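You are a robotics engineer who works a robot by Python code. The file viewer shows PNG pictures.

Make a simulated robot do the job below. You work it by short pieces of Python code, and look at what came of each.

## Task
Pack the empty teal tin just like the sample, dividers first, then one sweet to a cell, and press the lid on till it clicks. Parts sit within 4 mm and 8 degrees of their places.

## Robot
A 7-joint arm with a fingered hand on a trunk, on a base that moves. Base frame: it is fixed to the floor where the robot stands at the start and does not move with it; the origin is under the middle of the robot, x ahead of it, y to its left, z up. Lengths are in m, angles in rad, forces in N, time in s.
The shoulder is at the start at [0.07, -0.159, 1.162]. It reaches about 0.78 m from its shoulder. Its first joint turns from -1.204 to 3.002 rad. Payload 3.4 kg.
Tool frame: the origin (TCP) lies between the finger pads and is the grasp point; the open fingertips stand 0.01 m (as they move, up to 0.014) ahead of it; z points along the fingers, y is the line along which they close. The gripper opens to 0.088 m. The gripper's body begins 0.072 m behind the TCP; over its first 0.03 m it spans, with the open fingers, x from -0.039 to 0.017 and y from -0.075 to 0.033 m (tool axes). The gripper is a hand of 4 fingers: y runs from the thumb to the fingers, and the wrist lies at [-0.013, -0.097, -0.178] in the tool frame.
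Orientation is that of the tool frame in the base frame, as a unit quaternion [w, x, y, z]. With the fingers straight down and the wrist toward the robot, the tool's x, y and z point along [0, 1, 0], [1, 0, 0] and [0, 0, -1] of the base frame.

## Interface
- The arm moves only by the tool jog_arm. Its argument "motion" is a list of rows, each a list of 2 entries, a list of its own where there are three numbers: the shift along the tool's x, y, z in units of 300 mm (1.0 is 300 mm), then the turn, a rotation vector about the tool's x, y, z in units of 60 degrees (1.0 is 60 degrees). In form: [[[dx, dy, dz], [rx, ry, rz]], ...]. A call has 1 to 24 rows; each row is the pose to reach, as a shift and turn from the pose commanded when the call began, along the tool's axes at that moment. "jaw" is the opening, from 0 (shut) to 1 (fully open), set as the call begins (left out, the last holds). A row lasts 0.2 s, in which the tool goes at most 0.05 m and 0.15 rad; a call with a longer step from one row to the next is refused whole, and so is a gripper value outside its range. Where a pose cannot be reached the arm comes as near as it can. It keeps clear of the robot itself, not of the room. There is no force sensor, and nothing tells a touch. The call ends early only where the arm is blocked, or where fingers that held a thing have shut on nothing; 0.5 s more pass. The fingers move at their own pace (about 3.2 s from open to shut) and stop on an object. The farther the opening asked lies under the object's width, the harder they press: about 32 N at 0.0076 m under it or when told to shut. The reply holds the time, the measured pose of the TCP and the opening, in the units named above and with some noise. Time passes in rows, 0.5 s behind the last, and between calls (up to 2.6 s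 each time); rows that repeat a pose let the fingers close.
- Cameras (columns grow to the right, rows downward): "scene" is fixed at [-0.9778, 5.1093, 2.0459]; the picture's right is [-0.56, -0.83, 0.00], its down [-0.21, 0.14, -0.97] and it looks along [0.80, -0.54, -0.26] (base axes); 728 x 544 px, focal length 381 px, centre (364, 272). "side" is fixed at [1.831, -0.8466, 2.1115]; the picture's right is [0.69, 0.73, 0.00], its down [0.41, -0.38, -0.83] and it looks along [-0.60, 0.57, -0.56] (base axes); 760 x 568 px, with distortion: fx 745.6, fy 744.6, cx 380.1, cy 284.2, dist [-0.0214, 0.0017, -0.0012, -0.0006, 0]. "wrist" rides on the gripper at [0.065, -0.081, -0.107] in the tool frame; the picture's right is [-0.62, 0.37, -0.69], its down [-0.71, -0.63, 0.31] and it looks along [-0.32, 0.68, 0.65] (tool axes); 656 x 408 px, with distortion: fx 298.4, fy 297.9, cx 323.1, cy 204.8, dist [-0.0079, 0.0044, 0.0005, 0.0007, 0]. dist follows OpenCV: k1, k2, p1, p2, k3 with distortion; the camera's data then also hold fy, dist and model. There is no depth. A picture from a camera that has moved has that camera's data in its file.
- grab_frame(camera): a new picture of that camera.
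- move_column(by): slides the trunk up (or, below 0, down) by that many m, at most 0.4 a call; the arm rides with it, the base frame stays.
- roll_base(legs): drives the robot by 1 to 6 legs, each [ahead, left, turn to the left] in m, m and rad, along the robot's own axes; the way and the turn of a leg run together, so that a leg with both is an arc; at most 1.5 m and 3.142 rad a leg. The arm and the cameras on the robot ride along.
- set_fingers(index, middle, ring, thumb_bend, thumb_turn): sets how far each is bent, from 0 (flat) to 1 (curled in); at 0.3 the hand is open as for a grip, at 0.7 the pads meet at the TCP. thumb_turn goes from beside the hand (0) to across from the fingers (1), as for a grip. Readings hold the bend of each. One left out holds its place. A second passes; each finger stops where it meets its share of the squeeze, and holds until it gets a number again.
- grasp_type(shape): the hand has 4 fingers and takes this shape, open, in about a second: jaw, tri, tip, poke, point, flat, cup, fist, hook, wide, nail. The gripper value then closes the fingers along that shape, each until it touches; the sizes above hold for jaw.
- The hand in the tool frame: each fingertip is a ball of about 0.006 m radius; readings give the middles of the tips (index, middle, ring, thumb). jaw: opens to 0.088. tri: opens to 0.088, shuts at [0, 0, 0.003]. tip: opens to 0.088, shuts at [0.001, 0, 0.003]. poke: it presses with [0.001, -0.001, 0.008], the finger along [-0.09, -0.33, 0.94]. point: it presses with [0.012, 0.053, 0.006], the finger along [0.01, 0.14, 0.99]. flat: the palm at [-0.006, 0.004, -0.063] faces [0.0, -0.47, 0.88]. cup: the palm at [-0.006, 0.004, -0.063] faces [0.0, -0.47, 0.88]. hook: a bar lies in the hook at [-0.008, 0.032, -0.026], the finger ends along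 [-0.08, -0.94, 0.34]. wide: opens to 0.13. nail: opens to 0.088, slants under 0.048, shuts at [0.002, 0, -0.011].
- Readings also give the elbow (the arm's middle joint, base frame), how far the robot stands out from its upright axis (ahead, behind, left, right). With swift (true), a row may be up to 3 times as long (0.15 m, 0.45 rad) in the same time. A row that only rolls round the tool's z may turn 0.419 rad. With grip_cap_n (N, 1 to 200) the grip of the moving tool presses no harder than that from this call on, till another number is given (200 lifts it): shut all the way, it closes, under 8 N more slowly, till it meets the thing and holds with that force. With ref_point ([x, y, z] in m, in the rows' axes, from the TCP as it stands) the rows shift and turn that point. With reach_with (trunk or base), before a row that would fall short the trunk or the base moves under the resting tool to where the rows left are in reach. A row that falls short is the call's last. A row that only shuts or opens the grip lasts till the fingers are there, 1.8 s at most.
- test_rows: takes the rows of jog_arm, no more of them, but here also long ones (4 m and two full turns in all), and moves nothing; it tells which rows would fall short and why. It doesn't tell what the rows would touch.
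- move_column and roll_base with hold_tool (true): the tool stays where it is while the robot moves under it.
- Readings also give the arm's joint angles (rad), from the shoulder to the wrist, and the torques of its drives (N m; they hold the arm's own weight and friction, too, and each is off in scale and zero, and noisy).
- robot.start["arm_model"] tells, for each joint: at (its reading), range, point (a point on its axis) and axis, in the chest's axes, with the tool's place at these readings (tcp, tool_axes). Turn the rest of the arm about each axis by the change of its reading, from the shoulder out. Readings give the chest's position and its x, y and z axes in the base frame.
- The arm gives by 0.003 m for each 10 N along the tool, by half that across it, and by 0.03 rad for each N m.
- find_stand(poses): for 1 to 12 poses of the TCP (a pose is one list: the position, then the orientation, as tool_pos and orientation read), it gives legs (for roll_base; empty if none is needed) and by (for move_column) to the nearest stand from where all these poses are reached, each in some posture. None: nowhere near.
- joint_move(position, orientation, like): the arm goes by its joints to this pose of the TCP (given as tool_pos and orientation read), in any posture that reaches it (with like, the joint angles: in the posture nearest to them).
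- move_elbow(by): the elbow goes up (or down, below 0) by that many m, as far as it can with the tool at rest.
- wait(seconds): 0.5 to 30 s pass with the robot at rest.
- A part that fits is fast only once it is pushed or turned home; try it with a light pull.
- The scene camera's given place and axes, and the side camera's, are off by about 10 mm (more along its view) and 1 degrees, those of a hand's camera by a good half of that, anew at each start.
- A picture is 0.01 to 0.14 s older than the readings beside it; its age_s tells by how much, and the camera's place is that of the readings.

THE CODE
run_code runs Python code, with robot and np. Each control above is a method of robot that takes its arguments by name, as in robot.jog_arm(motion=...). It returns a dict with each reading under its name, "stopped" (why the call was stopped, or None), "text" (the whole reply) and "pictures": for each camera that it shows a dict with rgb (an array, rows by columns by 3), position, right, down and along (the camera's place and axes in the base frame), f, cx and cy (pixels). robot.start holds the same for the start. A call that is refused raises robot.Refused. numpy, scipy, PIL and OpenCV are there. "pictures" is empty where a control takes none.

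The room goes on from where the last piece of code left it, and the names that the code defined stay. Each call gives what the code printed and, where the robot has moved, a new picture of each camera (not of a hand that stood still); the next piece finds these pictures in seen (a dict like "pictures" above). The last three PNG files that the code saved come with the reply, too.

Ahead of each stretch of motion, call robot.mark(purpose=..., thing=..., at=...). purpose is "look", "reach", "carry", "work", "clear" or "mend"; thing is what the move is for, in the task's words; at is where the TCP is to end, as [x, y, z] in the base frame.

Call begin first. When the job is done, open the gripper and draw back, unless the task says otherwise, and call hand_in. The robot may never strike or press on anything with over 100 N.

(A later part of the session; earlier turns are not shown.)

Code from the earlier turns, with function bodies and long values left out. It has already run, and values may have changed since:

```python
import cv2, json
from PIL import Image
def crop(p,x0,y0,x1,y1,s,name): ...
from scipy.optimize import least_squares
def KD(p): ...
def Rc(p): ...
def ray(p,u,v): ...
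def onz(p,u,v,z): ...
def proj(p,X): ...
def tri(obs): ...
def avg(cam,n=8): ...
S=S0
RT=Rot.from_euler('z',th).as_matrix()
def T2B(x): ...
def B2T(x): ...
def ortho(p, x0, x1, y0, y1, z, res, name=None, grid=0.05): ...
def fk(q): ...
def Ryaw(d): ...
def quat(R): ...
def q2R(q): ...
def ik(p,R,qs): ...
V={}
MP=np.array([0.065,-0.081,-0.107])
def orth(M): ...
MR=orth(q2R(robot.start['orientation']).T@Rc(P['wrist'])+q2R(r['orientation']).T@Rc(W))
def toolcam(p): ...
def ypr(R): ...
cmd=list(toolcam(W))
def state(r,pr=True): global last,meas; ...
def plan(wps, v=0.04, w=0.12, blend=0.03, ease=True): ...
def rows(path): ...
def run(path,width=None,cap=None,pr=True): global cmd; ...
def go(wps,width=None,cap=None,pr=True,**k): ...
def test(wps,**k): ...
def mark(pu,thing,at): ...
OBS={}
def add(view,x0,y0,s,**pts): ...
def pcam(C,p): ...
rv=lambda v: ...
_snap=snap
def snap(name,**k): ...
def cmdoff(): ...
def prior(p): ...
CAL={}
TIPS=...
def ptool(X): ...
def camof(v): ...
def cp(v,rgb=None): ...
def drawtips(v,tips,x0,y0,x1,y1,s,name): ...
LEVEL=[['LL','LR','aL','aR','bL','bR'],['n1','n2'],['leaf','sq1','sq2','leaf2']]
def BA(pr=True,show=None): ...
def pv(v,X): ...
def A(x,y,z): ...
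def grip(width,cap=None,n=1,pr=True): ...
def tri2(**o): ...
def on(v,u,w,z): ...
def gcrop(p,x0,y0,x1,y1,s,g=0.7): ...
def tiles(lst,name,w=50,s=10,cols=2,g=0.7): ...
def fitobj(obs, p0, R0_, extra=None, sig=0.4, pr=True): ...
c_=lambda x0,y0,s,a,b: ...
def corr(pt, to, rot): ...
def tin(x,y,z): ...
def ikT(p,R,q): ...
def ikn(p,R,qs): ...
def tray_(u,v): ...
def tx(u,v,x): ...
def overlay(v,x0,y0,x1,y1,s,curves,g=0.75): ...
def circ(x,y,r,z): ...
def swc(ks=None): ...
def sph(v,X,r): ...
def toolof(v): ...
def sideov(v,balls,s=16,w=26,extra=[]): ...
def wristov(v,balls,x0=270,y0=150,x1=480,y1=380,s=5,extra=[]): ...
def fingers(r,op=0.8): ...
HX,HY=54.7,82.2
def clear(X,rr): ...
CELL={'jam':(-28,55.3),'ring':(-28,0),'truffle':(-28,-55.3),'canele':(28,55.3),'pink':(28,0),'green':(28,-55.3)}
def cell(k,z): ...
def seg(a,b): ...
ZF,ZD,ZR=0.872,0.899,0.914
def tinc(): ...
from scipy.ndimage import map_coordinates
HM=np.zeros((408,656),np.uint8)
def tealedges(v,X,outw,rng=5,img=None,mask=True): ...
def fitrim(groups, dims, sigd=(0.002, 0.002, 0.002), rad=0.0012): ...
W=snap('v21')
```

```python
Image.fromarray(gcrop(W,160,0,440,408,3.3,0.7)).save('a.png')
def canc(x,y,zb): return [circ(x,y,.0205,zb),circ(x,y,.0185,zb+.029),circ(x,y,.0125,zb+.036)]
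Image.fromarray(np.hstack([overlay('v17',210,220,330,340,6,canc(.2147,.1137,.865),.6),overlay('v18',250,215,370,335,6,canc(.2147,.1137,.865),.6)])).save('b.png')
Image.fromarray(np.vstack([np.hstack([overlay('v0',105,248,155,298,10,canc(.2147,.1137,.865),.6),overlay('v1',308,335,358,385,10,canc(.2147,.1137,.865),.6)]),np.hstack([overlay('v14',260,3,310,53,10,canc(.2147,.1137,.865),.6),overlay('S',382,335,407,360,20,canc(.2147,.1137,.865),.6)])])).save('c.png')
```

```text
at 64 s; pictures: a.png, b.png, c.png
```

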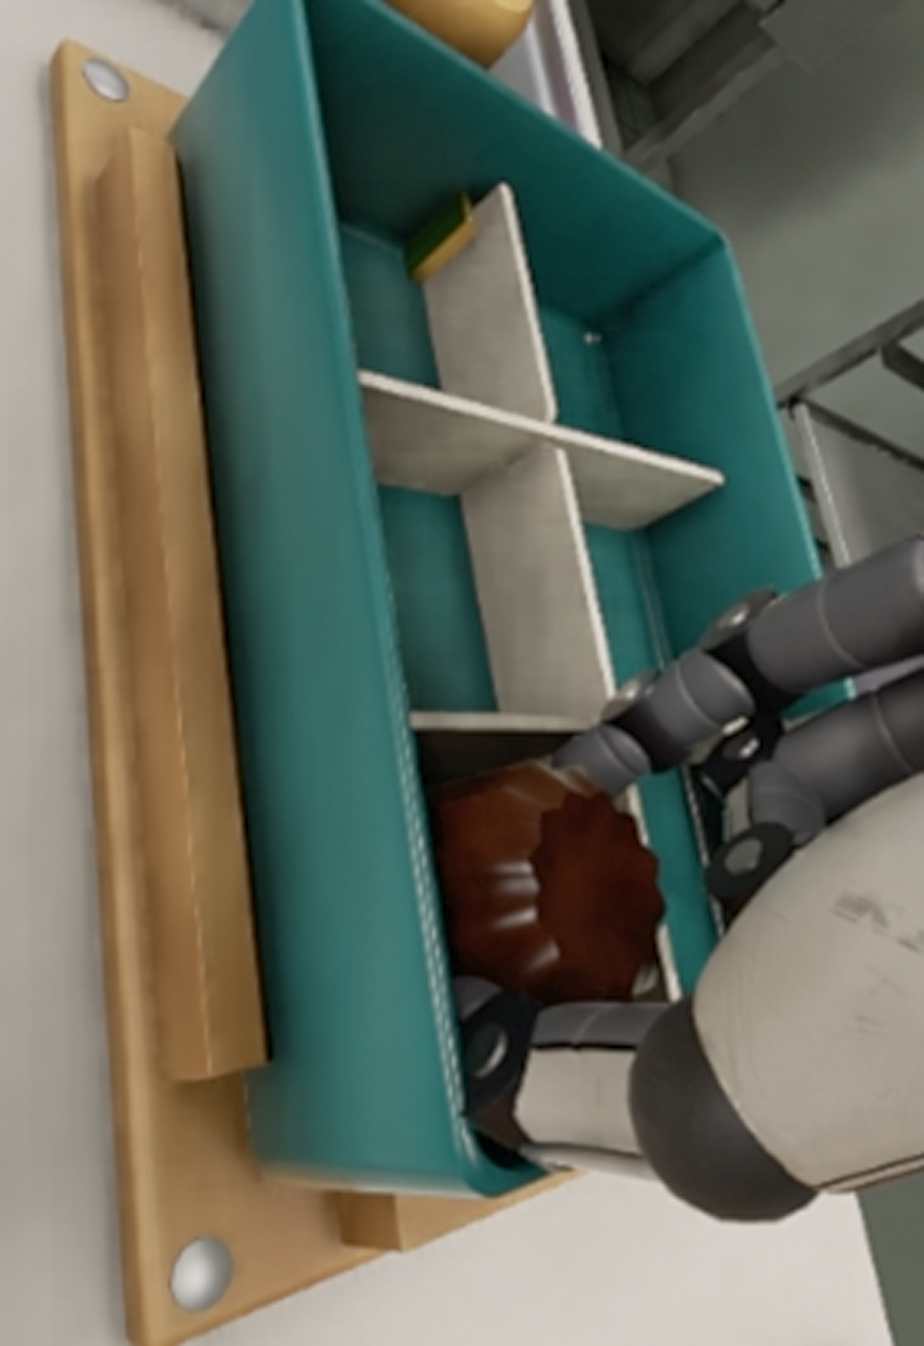

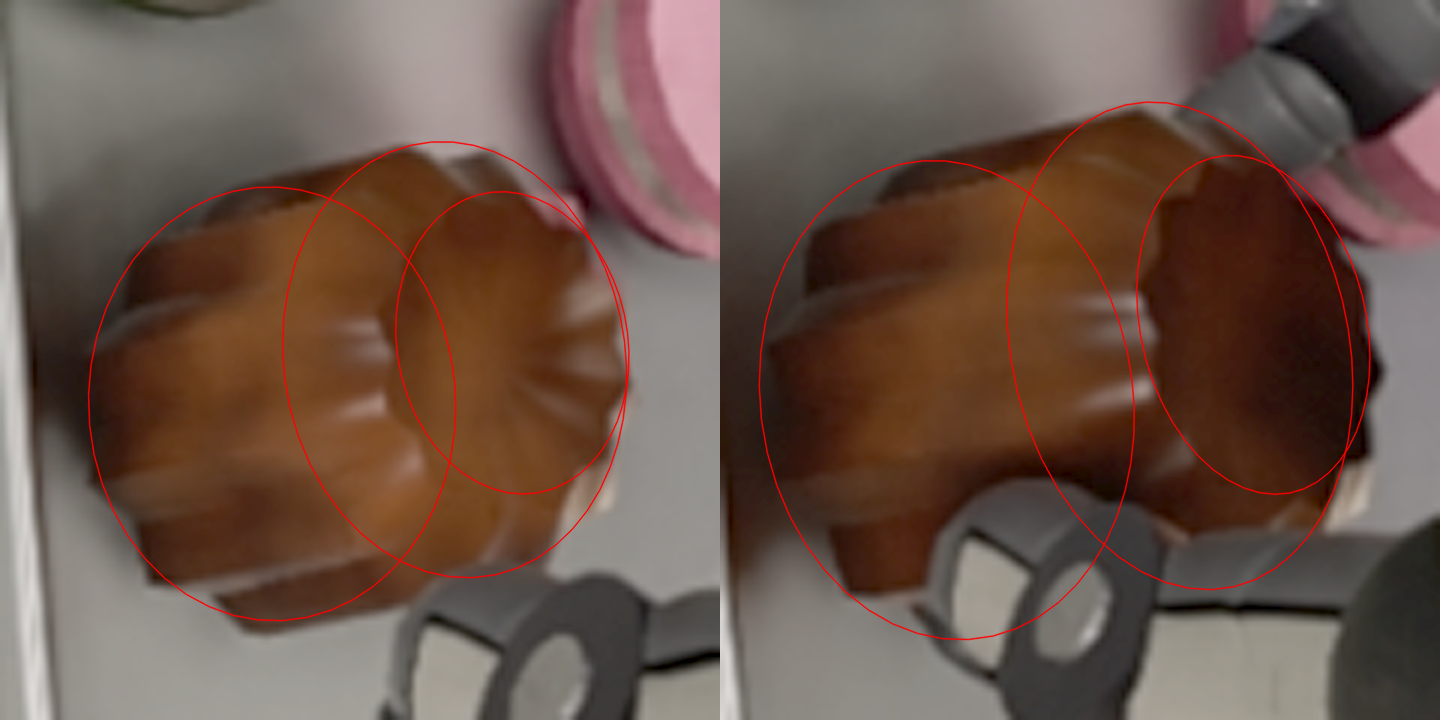

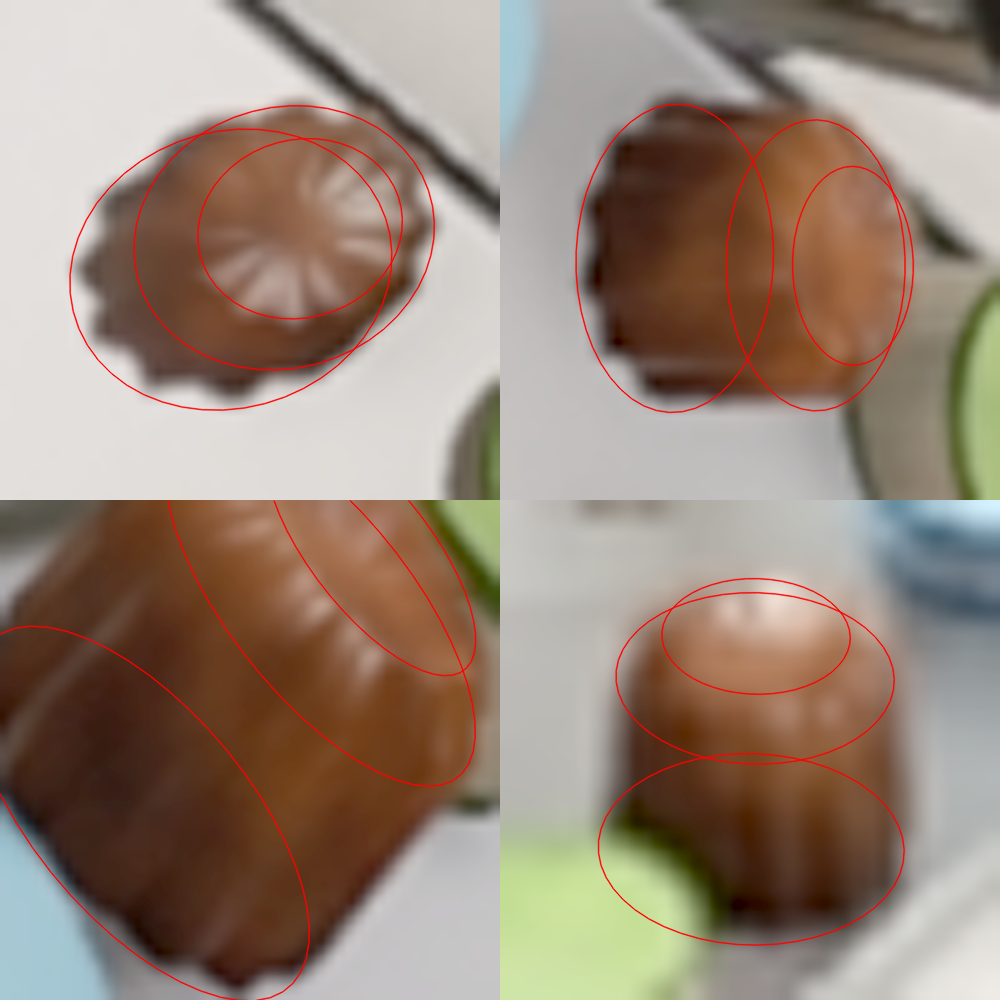

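```python
V['v20']['contact']=V['v21']['contact']=True
add('v21',160,0,3.3,tscr=(203,1274),tscr2=(106,79)); add('v21',0,0,1,scr=(50.5,304.3))
BA(pr=False); print(CAL['tools']['v21'][0])
def tinfit(v,pts,pr=True):
    # pts: (tin x,y, pixel) on the dividers' top
    Pm=np.array([p[:2] for p in pts]); Q=np.array([on(v,*p[2],ZD)[:2] for p in pts])
    s=least_squares(lambda x:((Pm@rv([0,0,np.radians(x[2])])[:2,:2].T+x[:2]-Q)*1000).ravel(),[.097,.354,.5])
    if pr: print('tin',s.x,'res',s.fun.round(1))
    return s.x
x=tinfit('v21',[(0,-.0814,c_(160,0,3.3,505,186)),(0,-.0273,c_(160,0,3.3,554,433)),(0,.0273,c_(160,0,3.3,619,725))])
print('b near end',on('v21',*c_(160,0,3.3,722,479),ZD))
cc=on('v21',341.2,269.7,ZF+.036); print(cc, rv([0,0,-np.radians(x[2])])@(cc-[x[0],x[1],0]))
TC=np.array([x[0],x[1],0]);TY=x[2]
Image.fromarray(overlay('v21',160,0,440,408,3.3,tinc()+canc(*cell('canele',0)[:2],ZF)[1:],0.6)).save('a.png')
def sov(p,x0,y0,x1,y1,s,curves,g=0.6):
    im=gcrop(p,x0,y0,x1,y1,s,g).copy()
    for X in curves: cv2.polylines(im,[((pv('S',X)-[x0,y0])*s*16-8).astype(np.int32)],False,(255,0,0),1,cv2.LINE_AA,4)
    return im
Image.fromarray(sov(W['side'],370,250,455,325,14,tinc()+canc(*cell('canele',0)[:2],ZF)[1:])).save('b.png')
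balls=[(0,20.5,3,5.7),(1,29,-6,6),(3,36.5,-25,6.5),(-.4,-22.4,2,6.5),(-1,-28,-13,7),(-1,-32,-43,9)]
Image.fromarray(np.hstack([sideov('v19',balls),sideov('v17',[(0,31.5,3,5.7),(1,36.7,-8.3,6),(3,38.7,-28.5,6.5),(0,-31.5,2,6.5),(-1,-33,-14.4,7),(-1,-32,-43,9)])])).save('c.png')
```

```text
[0.1234 0.4085 0.8998]
tin [0.0993 0.3562 0.6171] res [ 0.3  0.3 -0.6 -0.3  0.3 -0.1]
b near end [0.0467 0.3259 0.899 ]
[0.1215 0.4103 0.908 ] [0.0227 0.0538 0.908 ]
at 64 s; pictures: a.png, b.png, c.png
```

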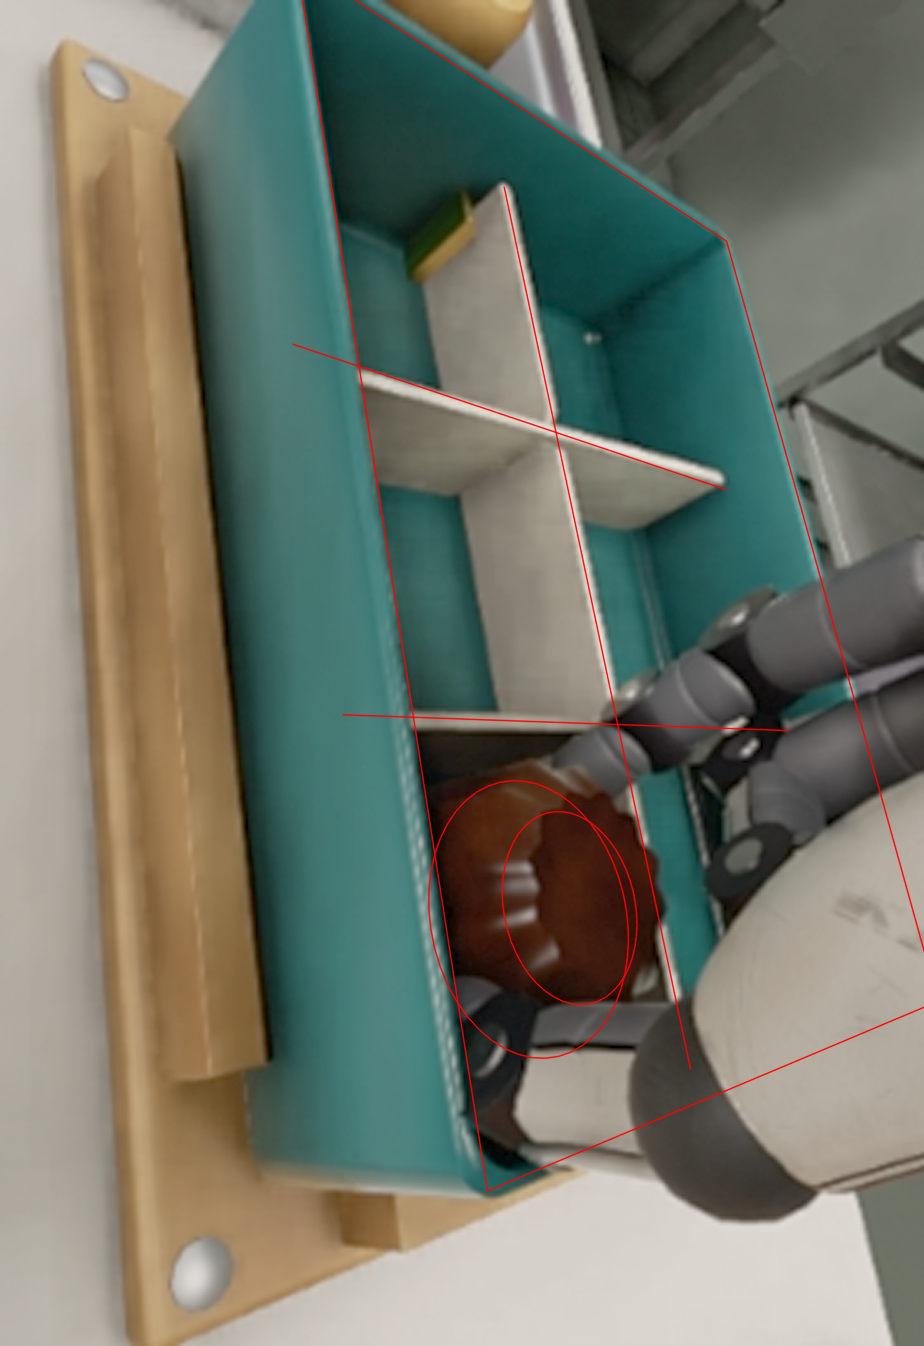

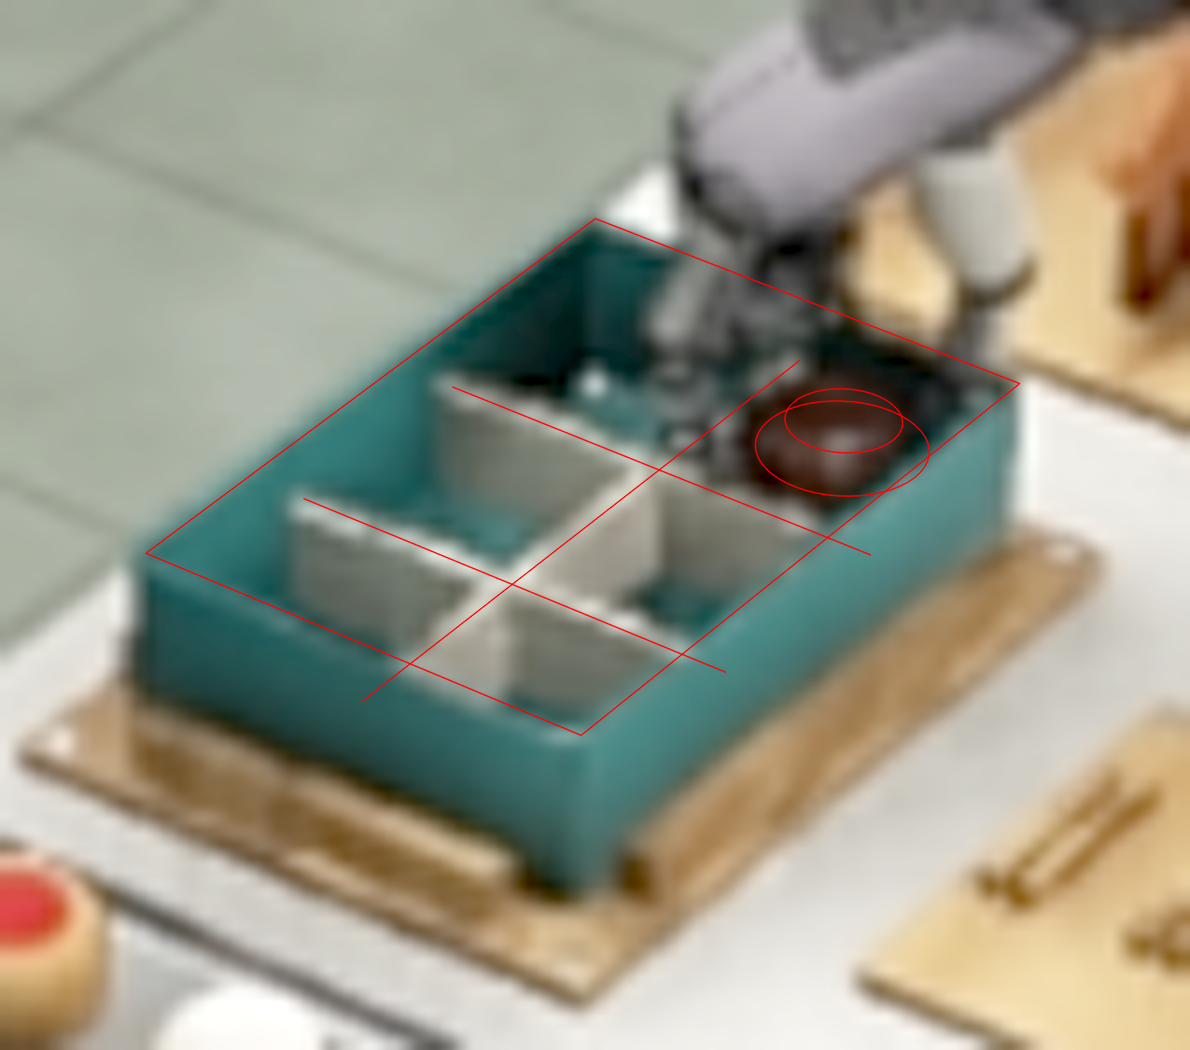

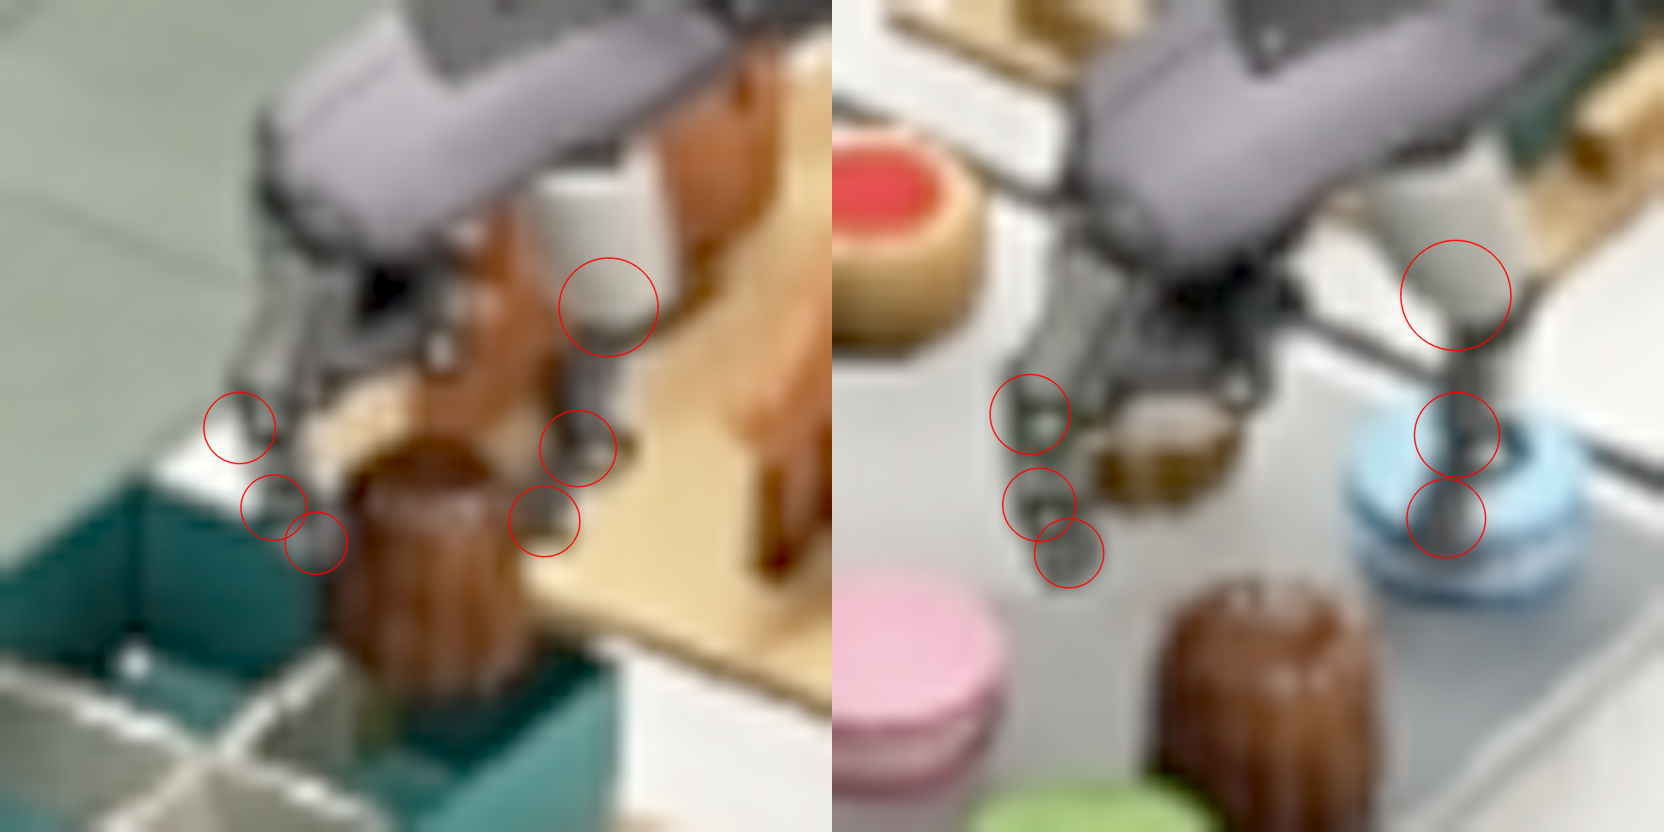

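```python
go([(cmd[0]+[-0.0005,-0.0005,0.035],cmd[1]),([0.1243,0.4093,0.95],Ryaw(-120))],v=0.015,w=0.12,blend=0.008)
W=snap('v22')
Image.fromarray(gcrop(W,120,20,420,408,3.5,0.7)).save('a.png')
Image.fromarray(sov(W['side'],370,250,455,325,14,[])).save('b.png')
```

```text
t 66.2 stopped None cmd [0.1243 0.4093 0.95  ] [   0.    0. -120.] | cam [0.1248 0.4077 0.9492] [  -0.17   -0.02 -120.  ] | read [0.1249 0.4073 0.9498] w 0.0392
  tips [[-0.0004, 0.0254, 0.0037], [-0.0071, -0.0026, -0.0401], [-0.0218, -0.0056, -0.0478], [-0.0003, -0.0257, 0.0021]] bend [0.53, 0.93, 0.95, 0.52, 1.0]
  q [1.845, -0.136, 0.998, 1.098, 2.133, 1.84, 0.007] tau [12.42, 1.0, 3.84, -2.33, -0.03, 0.52, 0.0] trunk [-0.785, 0.055]
at 66 s; pictures: scene, wrist, side, a.png, b.png
```

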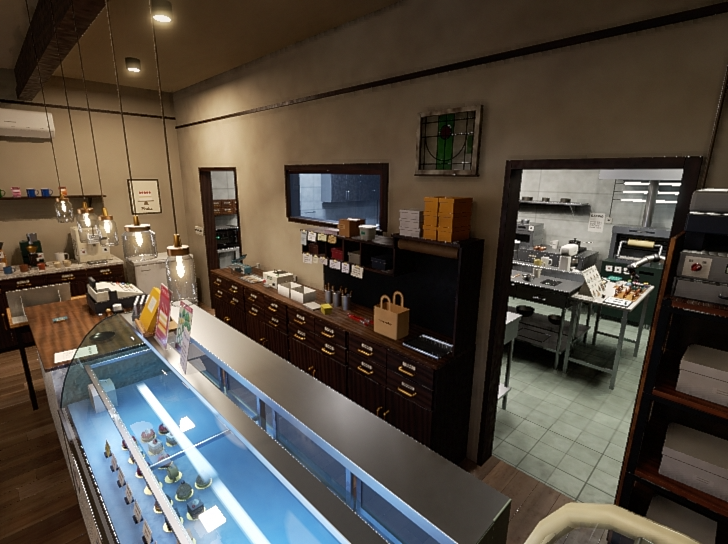

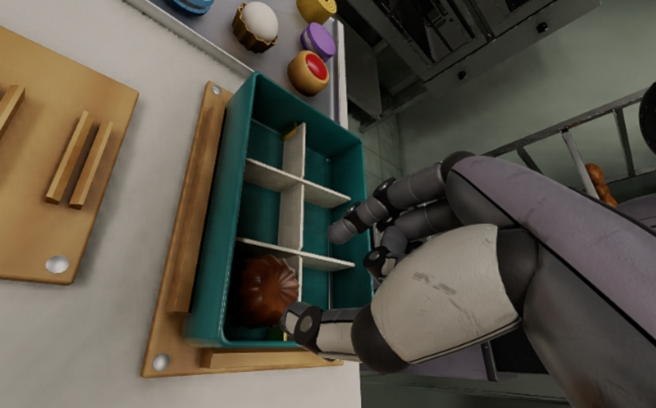

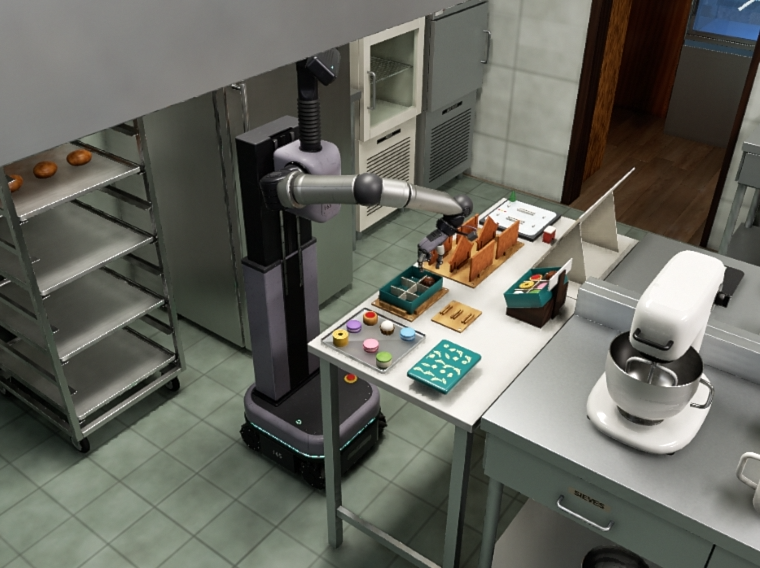

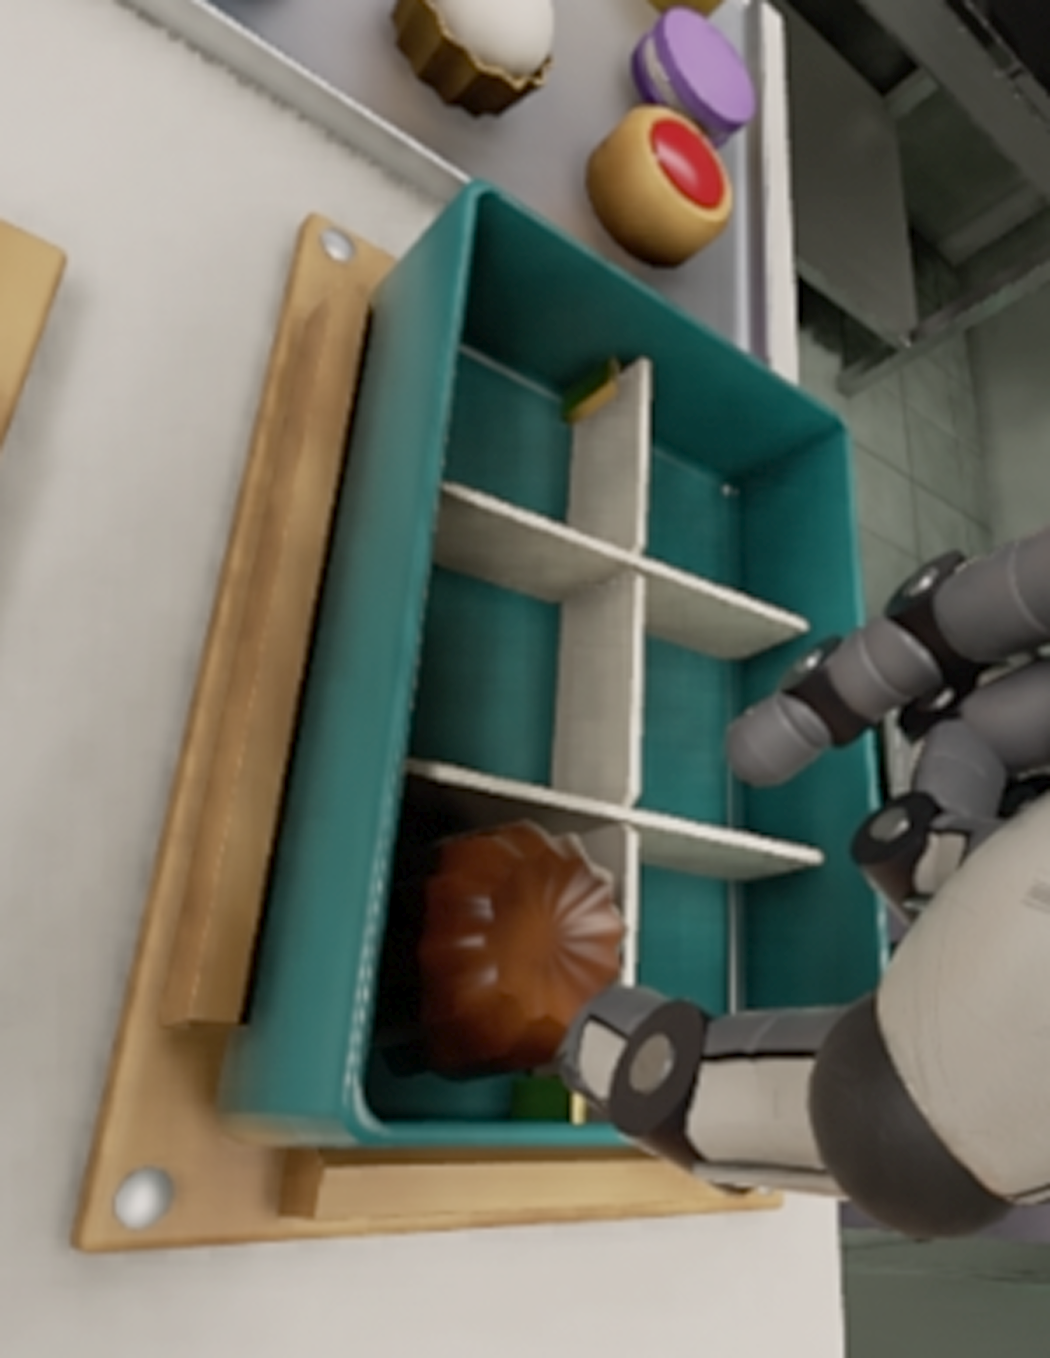

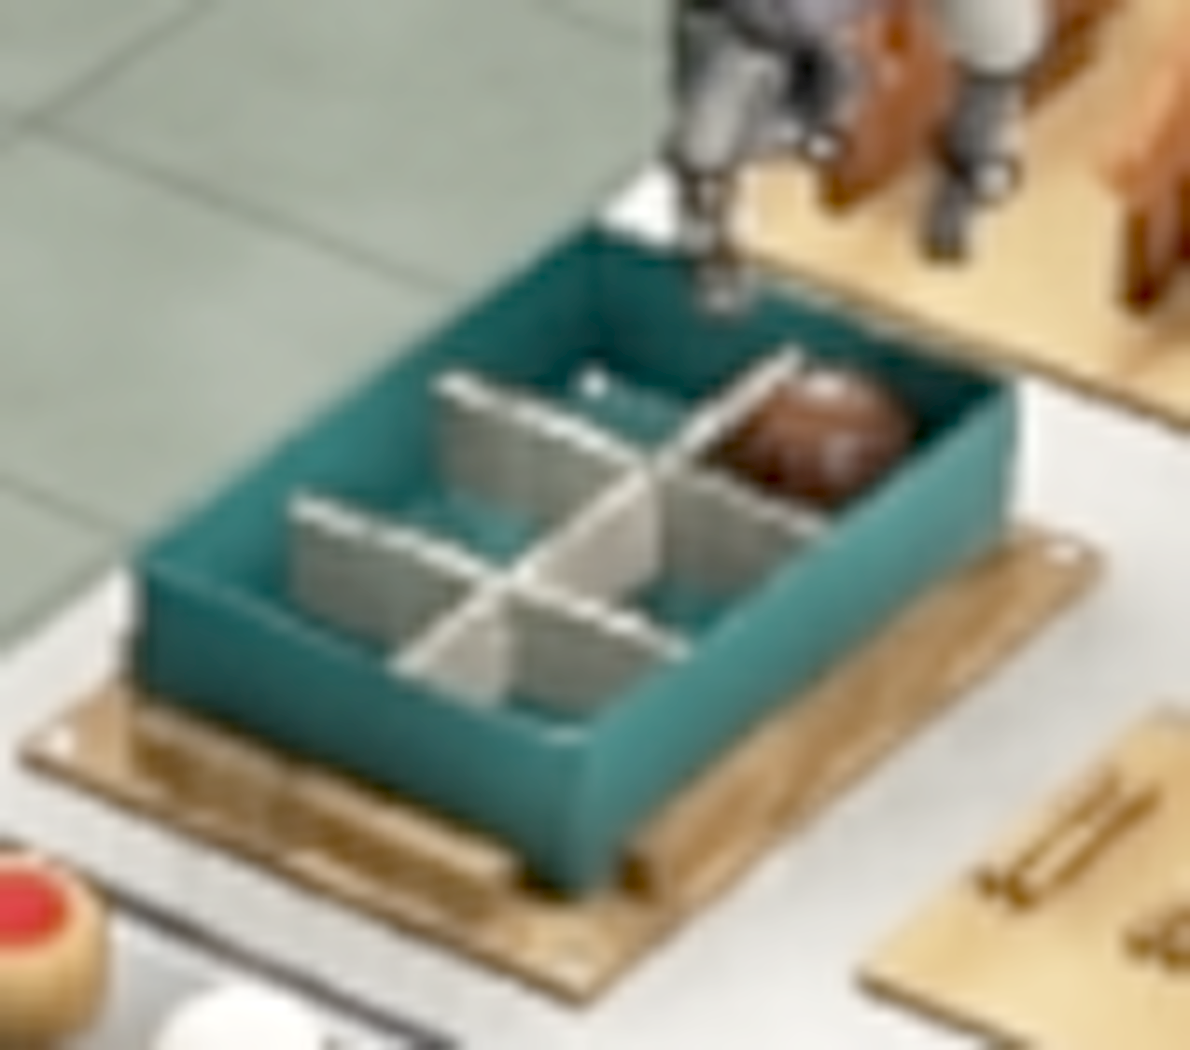

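```python
add('v22',120,20,3.5,tscr=(143,1197),tscr2=(337,244),rkR=(65,261),jam=(688,163),purple=(708,67),X2=(639,561),X1=(632,816),E2=(646,360),bN=(806,626),aN=(821,857),can=(555,940))
add('v22',0,0,1,scr=(57.5,264.6))
add('v21',160,0,3.3,E2=(505,186),X2=(554,433),X1=(619,725),bN=(722,479),can=(598,890))
add('S',370,250,14,X2=(500,583),X1=(650,468),bN=(293,502),aN=(441,383),can=(828,415))
LEVEL.append(['X1','X2','E2','bN','aN','ER']); LEVEL.append(['tscr','tscr2'])
W0={k:V['v0'][k] for k in ['f','fy','cx','cy','dist']}
def BA(pr=True,show=None,intr=True):
    names=[k for k in OBS if len(OBS[k])>1]; views=sorted({v for k in names for v in OBS[k]}-{'S'})
    pri={v:prior(V[v]) for v in views}; Sp=B2T(S['position']); SR=RT.T@orth(Rc(S))
    X0=[B2T(tri([(cp(v),*uv) for v,uv in OBS[k].items()])[0]) for k in names]
    nv=len(views); idx={v:([i for i,k in enumerate(names) if v in OBS[k]]) for v in views+['S']}
    uv={v:np.array([OBS[names[i]][v] for i in idx[v]]) for v in idx}
    lv=[[names.index(k) for k in g] for g in LEVEL]; n0=12+6*nv
    def un(x):
        mp=MP+x[:3]*.005; mr=rv(x[3:6]*.008)@MR; cams={'S':(Sp+x[6:9]*.015,rv(x[9:12]*.015)@SR)}; tools={}
        d=x[12:n0].reshape(-1,6); Rs=rv(d[:,3:]*.0015)
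        for i,v in enumerate(views):
            t=pri[v][0]+d[i,:3]*.0007; R=Rs[i]@pri[v][1]; cams[v]=(t+R@mp,R@mr); tools[v]=(t,R)
        k=x[n0:n0+4]*intr; Wk=dict(f=W0['f']*(1+.005*k[0]),fy=W0['fy']*(1+.005*k[0]),cx=W0['cx']+2*k[1],cy=W0['cy']+2*k[2],dist=W0['dist']+[.005*k[3],0,0,0,0])
        return mp,mr,cams,tools,x[n0+4:].reshape(-1,3)*.001,Wk
    def f(x):
        mp,mr,cams,tools,X,Wk=un(x); e=[x[:n0+4]]
        for v in idx: e.append(((pcam((X[idx[v]]-cams[v][0])@cams[v][1],S if v=='S' else Wk)-uv[v])/.35).ravel())
        for g in lv: e.append((X[g,2]-X[g,2].mean())/.0003)
        e.append(((pcam((np.array([t[0] for t in TIPS])-mp)@mr,Wk)-np.array([t[1] for t in TIPS]))/1.2).ravel())
        return np.concatenate(e)
    s=least_squares(f,np.r_[np.zeros(n0+4),np.ravel(X0)*1000],loss='soft_l1',f_scale=2,max_nfev=15)
    mp,mr,cams,tools,X,Wk=un(s.x); sd=np.sqrt(np.diag(np.linalg.inv(s.jac.T@s.jac)))
    CAL.update(mp=mp,mr=mr,cams=cams,tools=tools,X=dict(zip(names,X)),K=Wk)
    for p in V.values(): p.update(Wk)
    if pr:
        print('cost',s.cost,'intr',s.x[n0:n0+4],sd[n0:n0+4],'mount mm',s.x[:3]*5,'deg',np.degrees(s.x[3:6]*.008))
        print({v:((tools[v][0]-V[v]['cmd'][0])*1000).round(1).tolist() for v in views})
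        for i,k in enumerate(names):
            if show is None or k in show: print(k,X[i],{v:round(float(np.linalg.norm(pv(v,X[i])[0]-u)),1) for v,u in OBS[k].items()})
def snap(name,**k):
    p=_snap(name,**k); p['cmd']=(cmd[0].copy(),cmd[1].copy()); p.update(CAL['K']); return p
BA(show=[],intr=False)
BA(show=['X1','X2','E2','bN','aN','can','tscr','tscr2','jam','pink','green','ring','cb','db','smp','leaf','sq1'])
X=CAL['X']; print('canele rel. crossing',X['can']-X['X1'])
```

```text
cost 175.52307389257174 intr [-0. -0. -0. -0.] [1. 1. 1. 1.] mount mm [0.8048 5.0659 7.4415] deg [ 0.0103  0.4571 -0.11  ]
{'v0': [0.8, -1.4, -0.7], 'v1': [1.9, -1.0, -2.6], 'v10': [0.7, -0.4, 1.5], 'v11': [0.4, -0.3, 0.3], 'v13': [-1.0, 0.3, 0.8], 'v14': [0.7, -1.1, -0.1], 'v15': [-0.3, 0.4, 0.1], 'v17': [-1.1, -1.0, -1.0], 'v18': [1.4, -2.4, -0.7], 'v19': [0.6, -1.2, -0.5], 'v2': [-0.8, -0.1, -1.0], 'v21': [-1.0, -0.7, 0.2], 'v22': [0.6, -1.9, -0.2], 'v3': [0.1, -1.8, -1.9], 'v4': [-0.0, -0.3, -1.1], 'v5': [0.8, -0.6, -1.1], 'v6': [-0.6, -0.9, -1.1], 'v7': [-0.3, -1.0, -1.5], 'v8': [-1.4, -1.2, 1.0], 'v9': [0.9, 0.6, 0.1]}
cost 197.35232250015628 intr [ 0.9762 -0.0229  0.0962  0.342 ] [0.4212 0.3671 0.2972 0.3476] mount mm [1.2023 4.4476 6.8915] deg [ 0.0134  0.4344 -0.0943]
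{'v0': [0.1, -1.3, -0.6], 'v1': [1.2, -0.7, -1.9], 'v10': [1.0, -1.1, 0.9], 'v11': [0.5, -0.6, 0.1], 'v13': [-0.5, 0.1, 0.1], 'v14': [0.9, -1.1, -0.3], 'v15': [-0.3, 0.1, -0.2], 'v17': [-0.5, -0.9, -1.1], 'v18': [1.1, -2.2, -0.4], 'v19': [0.6, -1.2, -0.7], 'v2': [-0.9, -0.2, -0.8], 'v21': [-1.3, -0.7, 0.1], 'v22': [0.5, -2.0, -0.3], 'v3': [0.2, -1.9, -1.9], 'v4': [0.2, -0.4, -1.2], 'v5': [0.6, -0.3, -0.8], 'v6': [-0.9, -0.8, -0.8], 'v7': [-0.5, -1.0, -1.2], 'v8': [-1.4, -1.1, 1.1], 'v9': [1.1, 0.5, -0.0]}
smp [0.3646 0.4514 0.861 ] {'v0': 0.7, 'v1': 0.9, 'v2': 0.4, 'v3': 0.6, 'v5': 0.6, 'v4': 0.2, 'v6': 0.9, 'v7': 0.4, 'v8': 1.1, 'v9': 0.4, 'v13': 0.9}
leaf [0.3593 0.1453 0.904 ] {'v0': 0.2, 'v1': 0.2, 'S': 0.2}
sq1 [0.3816 0.1498 0.9038] {'v0': 0.1, 'v1': 0.2, 'S': 0.1}
green [0.2222 0.0562 0.8903] {'v0': 0.5, 'v1': 0.4, 'S': 0.1, 'v5': 0.2, 'v17': 1.1, 'v18': 0.4}
tscr [0.1623 0.4475 0.8692] {'v1': 0.1, 'S': 0.1, 'v6': 1.7, 'v19': 0.6, 'v21': 0.2, 'v22': 0.4}
cb [0.0929 0.4282 0.8716] {'v5': 0.5, 'v6': 0.4, 'v7': 0.3, 'v8': 0.3}
db [0.0939 0.2781 0.8722] {'v5': 0.2, 'v1': 0.3, 'v6': 0.3, 'v7': 0.2, 'v8': 0.3}
pink [0.1561 0.0857 0.8846] {'v10': 0.9, 'v0': 0.3, 'S': 0.5, 'v11': 0.1, 'v14': 0.3, 'v15': 0.2, 'v17': 0.5}
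ring [0.072  0.06   0.8923] {'v10': 0.4, 'v0': 0.4, 'S': 0.2, 'v11': 0.3, 'v14': 0.2, 'v15': 0.3}
jam [0.079  0.1823 0.8888] {'v10': 0.5, 'S': 0.4, 'v11': 0.2, 'v14': 0.1, 'v15': 0.6, 'v19': 0.9, 'v22': 0.3}
tscr2 [0.1642 0.2618 0.8696] {'v10': 0.7, 'S': 0.1, 'v14': 0.6, 'v15': 0.2, 'v19': 0.5, 'v21': 0.6, 'v22': 0.4}
X2 [0.0987 0.3278 0.8983] {'v22': 0.4, 'v21': 0.5, 'S': 0.4}
X1 [0.0977 0.3833 0.8985] {'v22': 0.4, 'v21': 0.2, 'S': 0.2}
E2 [0.0996 0.2738 0.8988] {'v22': 0.2, 'v21': 0.2}
bN [0.0459 0.3251 0.8988] {'v22': 0.4, 'v21': 0.3, 'S': 0.2}
aN [0.0437 0.3817 0.8987] {'v22': 0.2, 'S': 0.2}
can [0.122  0.4106 0.9091] {'v22': 0.8, 'v21': 0.5, 'S': 0.6}
canele rel. crossing [0.0242 0.0273 0.0106]
at 66 s; pictures: none, as the robot has not moved
```

```python
def Rt(yaw,tilt): return Ryaw(yaw)@rv([0,-np.radians(tilt),0])
def lin2(x,xs,ys): return ys[0]+(ys[1]-ys[0])*(x-xs[0])/(xs[1]-xs[0])
def fingers(hw):
    yi=hw-.4;yt=hw+.4
    ti=np.array([0,yi,0.]); di=np.array([1.5,lin2(yi,[20.5,31.5],[27.5,35.5]),lin2(yi,[20.5,31.5],[-9.5,-11.5])]); pi_=np.array([4,lin2(yi,[20.5,31.5],[32.5,37]),-29.5])
    tt=np.array([0,-yt,-.5]); it=np.array([0.5,-lin2(yt,[22.4,31.5],[31,36]),-16]); mt=np.array([2,-36.5,-46.])
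    s=np.linspace(0,1,8)[:,None]
    X=np.vstack([a+(b-a)*s for a,b in [(ti,di),(di,pi_),(tt,it),(it,mt),(np.array([-8,12,-26.]),np.array([-8,-7,-30.])),(np.array([-22,9,-31.]),np.array([-21,-9,-37.]))]]); rr=np.r_[np.repeat([5.7,6],8),np.linspace(6.5,7,8),np.repeat([7,6.5,6.5],8)]
    return X,rr
HW={'jam':26.5,'ring':28,'truffle':25,'canele':25,'pink':28,'green':27}
CELL={'jam':(-27.6,55),'ring':(-27.6,0),'truffle':(-27.6,-55),'canele':(27.6,55),'pink':(27.6,0),'green':(27.6,-55)}
def minh(k,yaw,tilt,hw=None,pen=-0.3):
    X,rr=fingers(hw or HW[k]); Y=X@Rt(yaw,tilt).T+[*CELL[k],0]
    for hh in np.arange(50,14,-0.5):
        if min(clear(Y+[0,0,hh],rr))<pen: break
    return float(hh+.5)
for k in CELL:
    for y0 in [-135,-45,45]:
        print(k,y0,[(t,min((minh(k,y0+dy,t),abs(dy),dy) for dy in [0,-4,4,-8,8,-14,14])[::2]) for t in [-30,-24,-16,0,16,24,30]])
```

```text
jam -135 [(-30, (41.0, -4)), (-24, (40.5, -4)), (-16, (39.0, -4)), (0, (36.0, 0)), (16, (26.5, 0)), (24, (27.0, 0)), (30, (28.0, 0))]
jam -45 [(-30, (40.0, -4)), (-24, (39.0, -4)), (-16, (38.5, -4)), (0, (37.5, 0)), (16, (37.5, 4)), (24, (39.5, 4)), (30, (40.5, 4))]
jam 45 [(-30, (27.0, -4)), (-24, (27.0, 0)), (-16, (30.0, 0)), (0, (37.5, 0)), (16, (40.5, 0)), (24, (41.5, 0)), (30, (42.0, 0))]
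ring -135 [(-30, (33.0, 14)), (-24, (33.0, 14)), (-16, (32.0, 8)), (0, (31.0, 4)), (16, (28.0, 0)), (24, (28.5, 0)), (30, (29.0, 0))]
ring -45 [(-30, (35.5, -14)), (-24, (33.5, -14)), (-16, (32.5, -14)), (0, (32.0, -8)), (16, (31.0, -4)), (24, (29.0, 0)), (30, (29.5, 0))]
ring 45 [(-30, (29.0, 0)), (-24, (29.0, 0)), (-16, (31.0, 4)), (0, (32.0, 8)), (16, (32.5, 14)), (24, (34.5, 14)), (30, (36.5, 14))]
truffle -135 [(-30, (35.0, 8)), (-24, (35.0, 4)), (-16, (34.5, 4)), (0, (34.5, -4)), (16, (35.0, -8)), (24, (37.0, -8)), (30, (38.5, -8))]
truffle -45 [(-30, (39.5, -4)), (-24, (38.5, -4)), (-16, (37.5, -4)), (0, (34.0, 0)), (16, (24.5, 0)), (24, (26.0, 0)), (30, (26.5, 0))]
truffle 45 [(-30, (37.0, -8)), (-24, (37.5, -4)), (-16, (35.5, -4)), (0, (35.5, 0)), (16, (36.5, 4)), (24, (37.0, 8)), (30, (38.0, 8))]
canele -135 [(-30, (37.0, -8)), (-24, (37.5, -4)), (-16, (35.5, -4)), (0, (35.5, 0)), (16, (36.5, 4)), (24, (37.0, 8)), (30, (38.0, 8))]
canele -45 [(-30, (25.5, -4)), (-24, (25.5, 0)), (-16, (25.5, 0)), (0, (35.5, 0)), (16, (38.5, 0)), (24, (40.0, 0)), (30, (41.0, 0))]
canele 45 [(-30, (35.0, 8)), (-24, (35.0, 4)), (-16, (34.5, 4)), (0, (34.5, -4)), (16, (35.0, -8)), (24, (37.0, -8)), (30, (38.5, -8))]
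pink -135 [(-30, (29.0, 0)), (-24, (29.0, 0)), (-16, (31.0, 4)), (0, (32.0, 8)), (16, (32.5, 14)), (24, (34.5, 14)), (30, (36.5, 14))]
pink -45 [(-30, (29.0, 0)), (-24, (28.5, 0)), (-16, (30.5, -4)), (0, (32.0, -8)), (16, (32.5, -14)), (24, (35.0, -14)), (30, (37.0, -14))]
pink 45 [(-30, (33.0, 14)), (-24, (33.0, 14)), (-16, (32.0, 8)), (0, (31.0, 4)), (16, (28.0, 0)), (24, (28.5, 0)), (30, (29.0, 0))]
green -135 [(-30, (27.5, 0)), (-24, (27.0, 0)), (-16, (32.5, 0)), (0, (38.0, 0)), (16, (41.0, 0)), (24, (42.0, 0)), (30, (42.5, 0))]
green -45 [(-30, (37.0, 4)), (-24, (36.0, 4)), (-16, (37.0, 0)), (0, (37.0, 0)), (16, (37.5, -4)), (24, (38.0, -8)), (30, (39.0, -8))]
green 45 [(-30, (41.5, -4)), (-24, (41.0, -4)), (-16, (40.0, -4)), (0, (37.0, 0)), (16, (27.0, 0)), (24, (27.5, 0)), (30, (28.0, 0))]
at 66 s; pictures: none, as the robot has not moved
```

```python
def pinch(p,R): return (np.array(p)-R@[0,0,0.0027],R)   # TCP that puts the middle of the tips at p
OFF=np.array([0.0,-0.0008,-0.0005])
R=Rt(-44.4,-22)
wp=[pinch(A(0.1226,0.4098,0.94),R),pinch(A(0.1226,0.4098,0.926),R)]
test(wp)
mark('mend','canele',[0.1226,0.4098,0.902])
go(wp,width=0.036,w=0.14,v=0.03,blend=0.006)
W=snap('v23')
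TC=np.array([0.0982,0.3553,0]);TY=0.9; ZD=0.8987
Image.fromarray(overlay('v23',180,100,460,408,4,tinc()+canc(.122,.4106,ZF+.001),0.7)).save('a.png')
Image.fromarray(sov(W['side'],370,240,455,325,12,[])).save('b.png')
```

```text
every row is in reach
fingertips at the last pose, as now bent (base frame): [[0.621, 0.511, 0.925], [0.585, 0.509, 0.962], [0.574, 0.498, 0.964], [0.579, 0.54, 0.926]]
t 69.1 stopped None cmd [0.1219 0.4099 0.929 ] [ 22.    0.  -44.4] | cam [0.1217 0.408  0.9294] [ 22.08   0.07 -44.48] | read [0.1216 0.4088 0.9293] w 0.0375
  tips [[0.0002, 0.0237, 0.0034], [-0.0071, -0.0026, -0.0401], [-0.021, -0.0068, -0.0463], [0.0, -0.0249, 0.0021]] bend [0.54, 0.93, 0.95, 0.52, 1.0]
  q [2.121, 0.066, 0.845, 2.049, 1.155, 1.208, -0.164] tau [9.23, 1.17, 3.44, -2.04, -0.36, 0.35, 0.09] trunk [-0.785, 0.055]
at 69 s; pictures: scene, wrist, side, a.png, b.png
```

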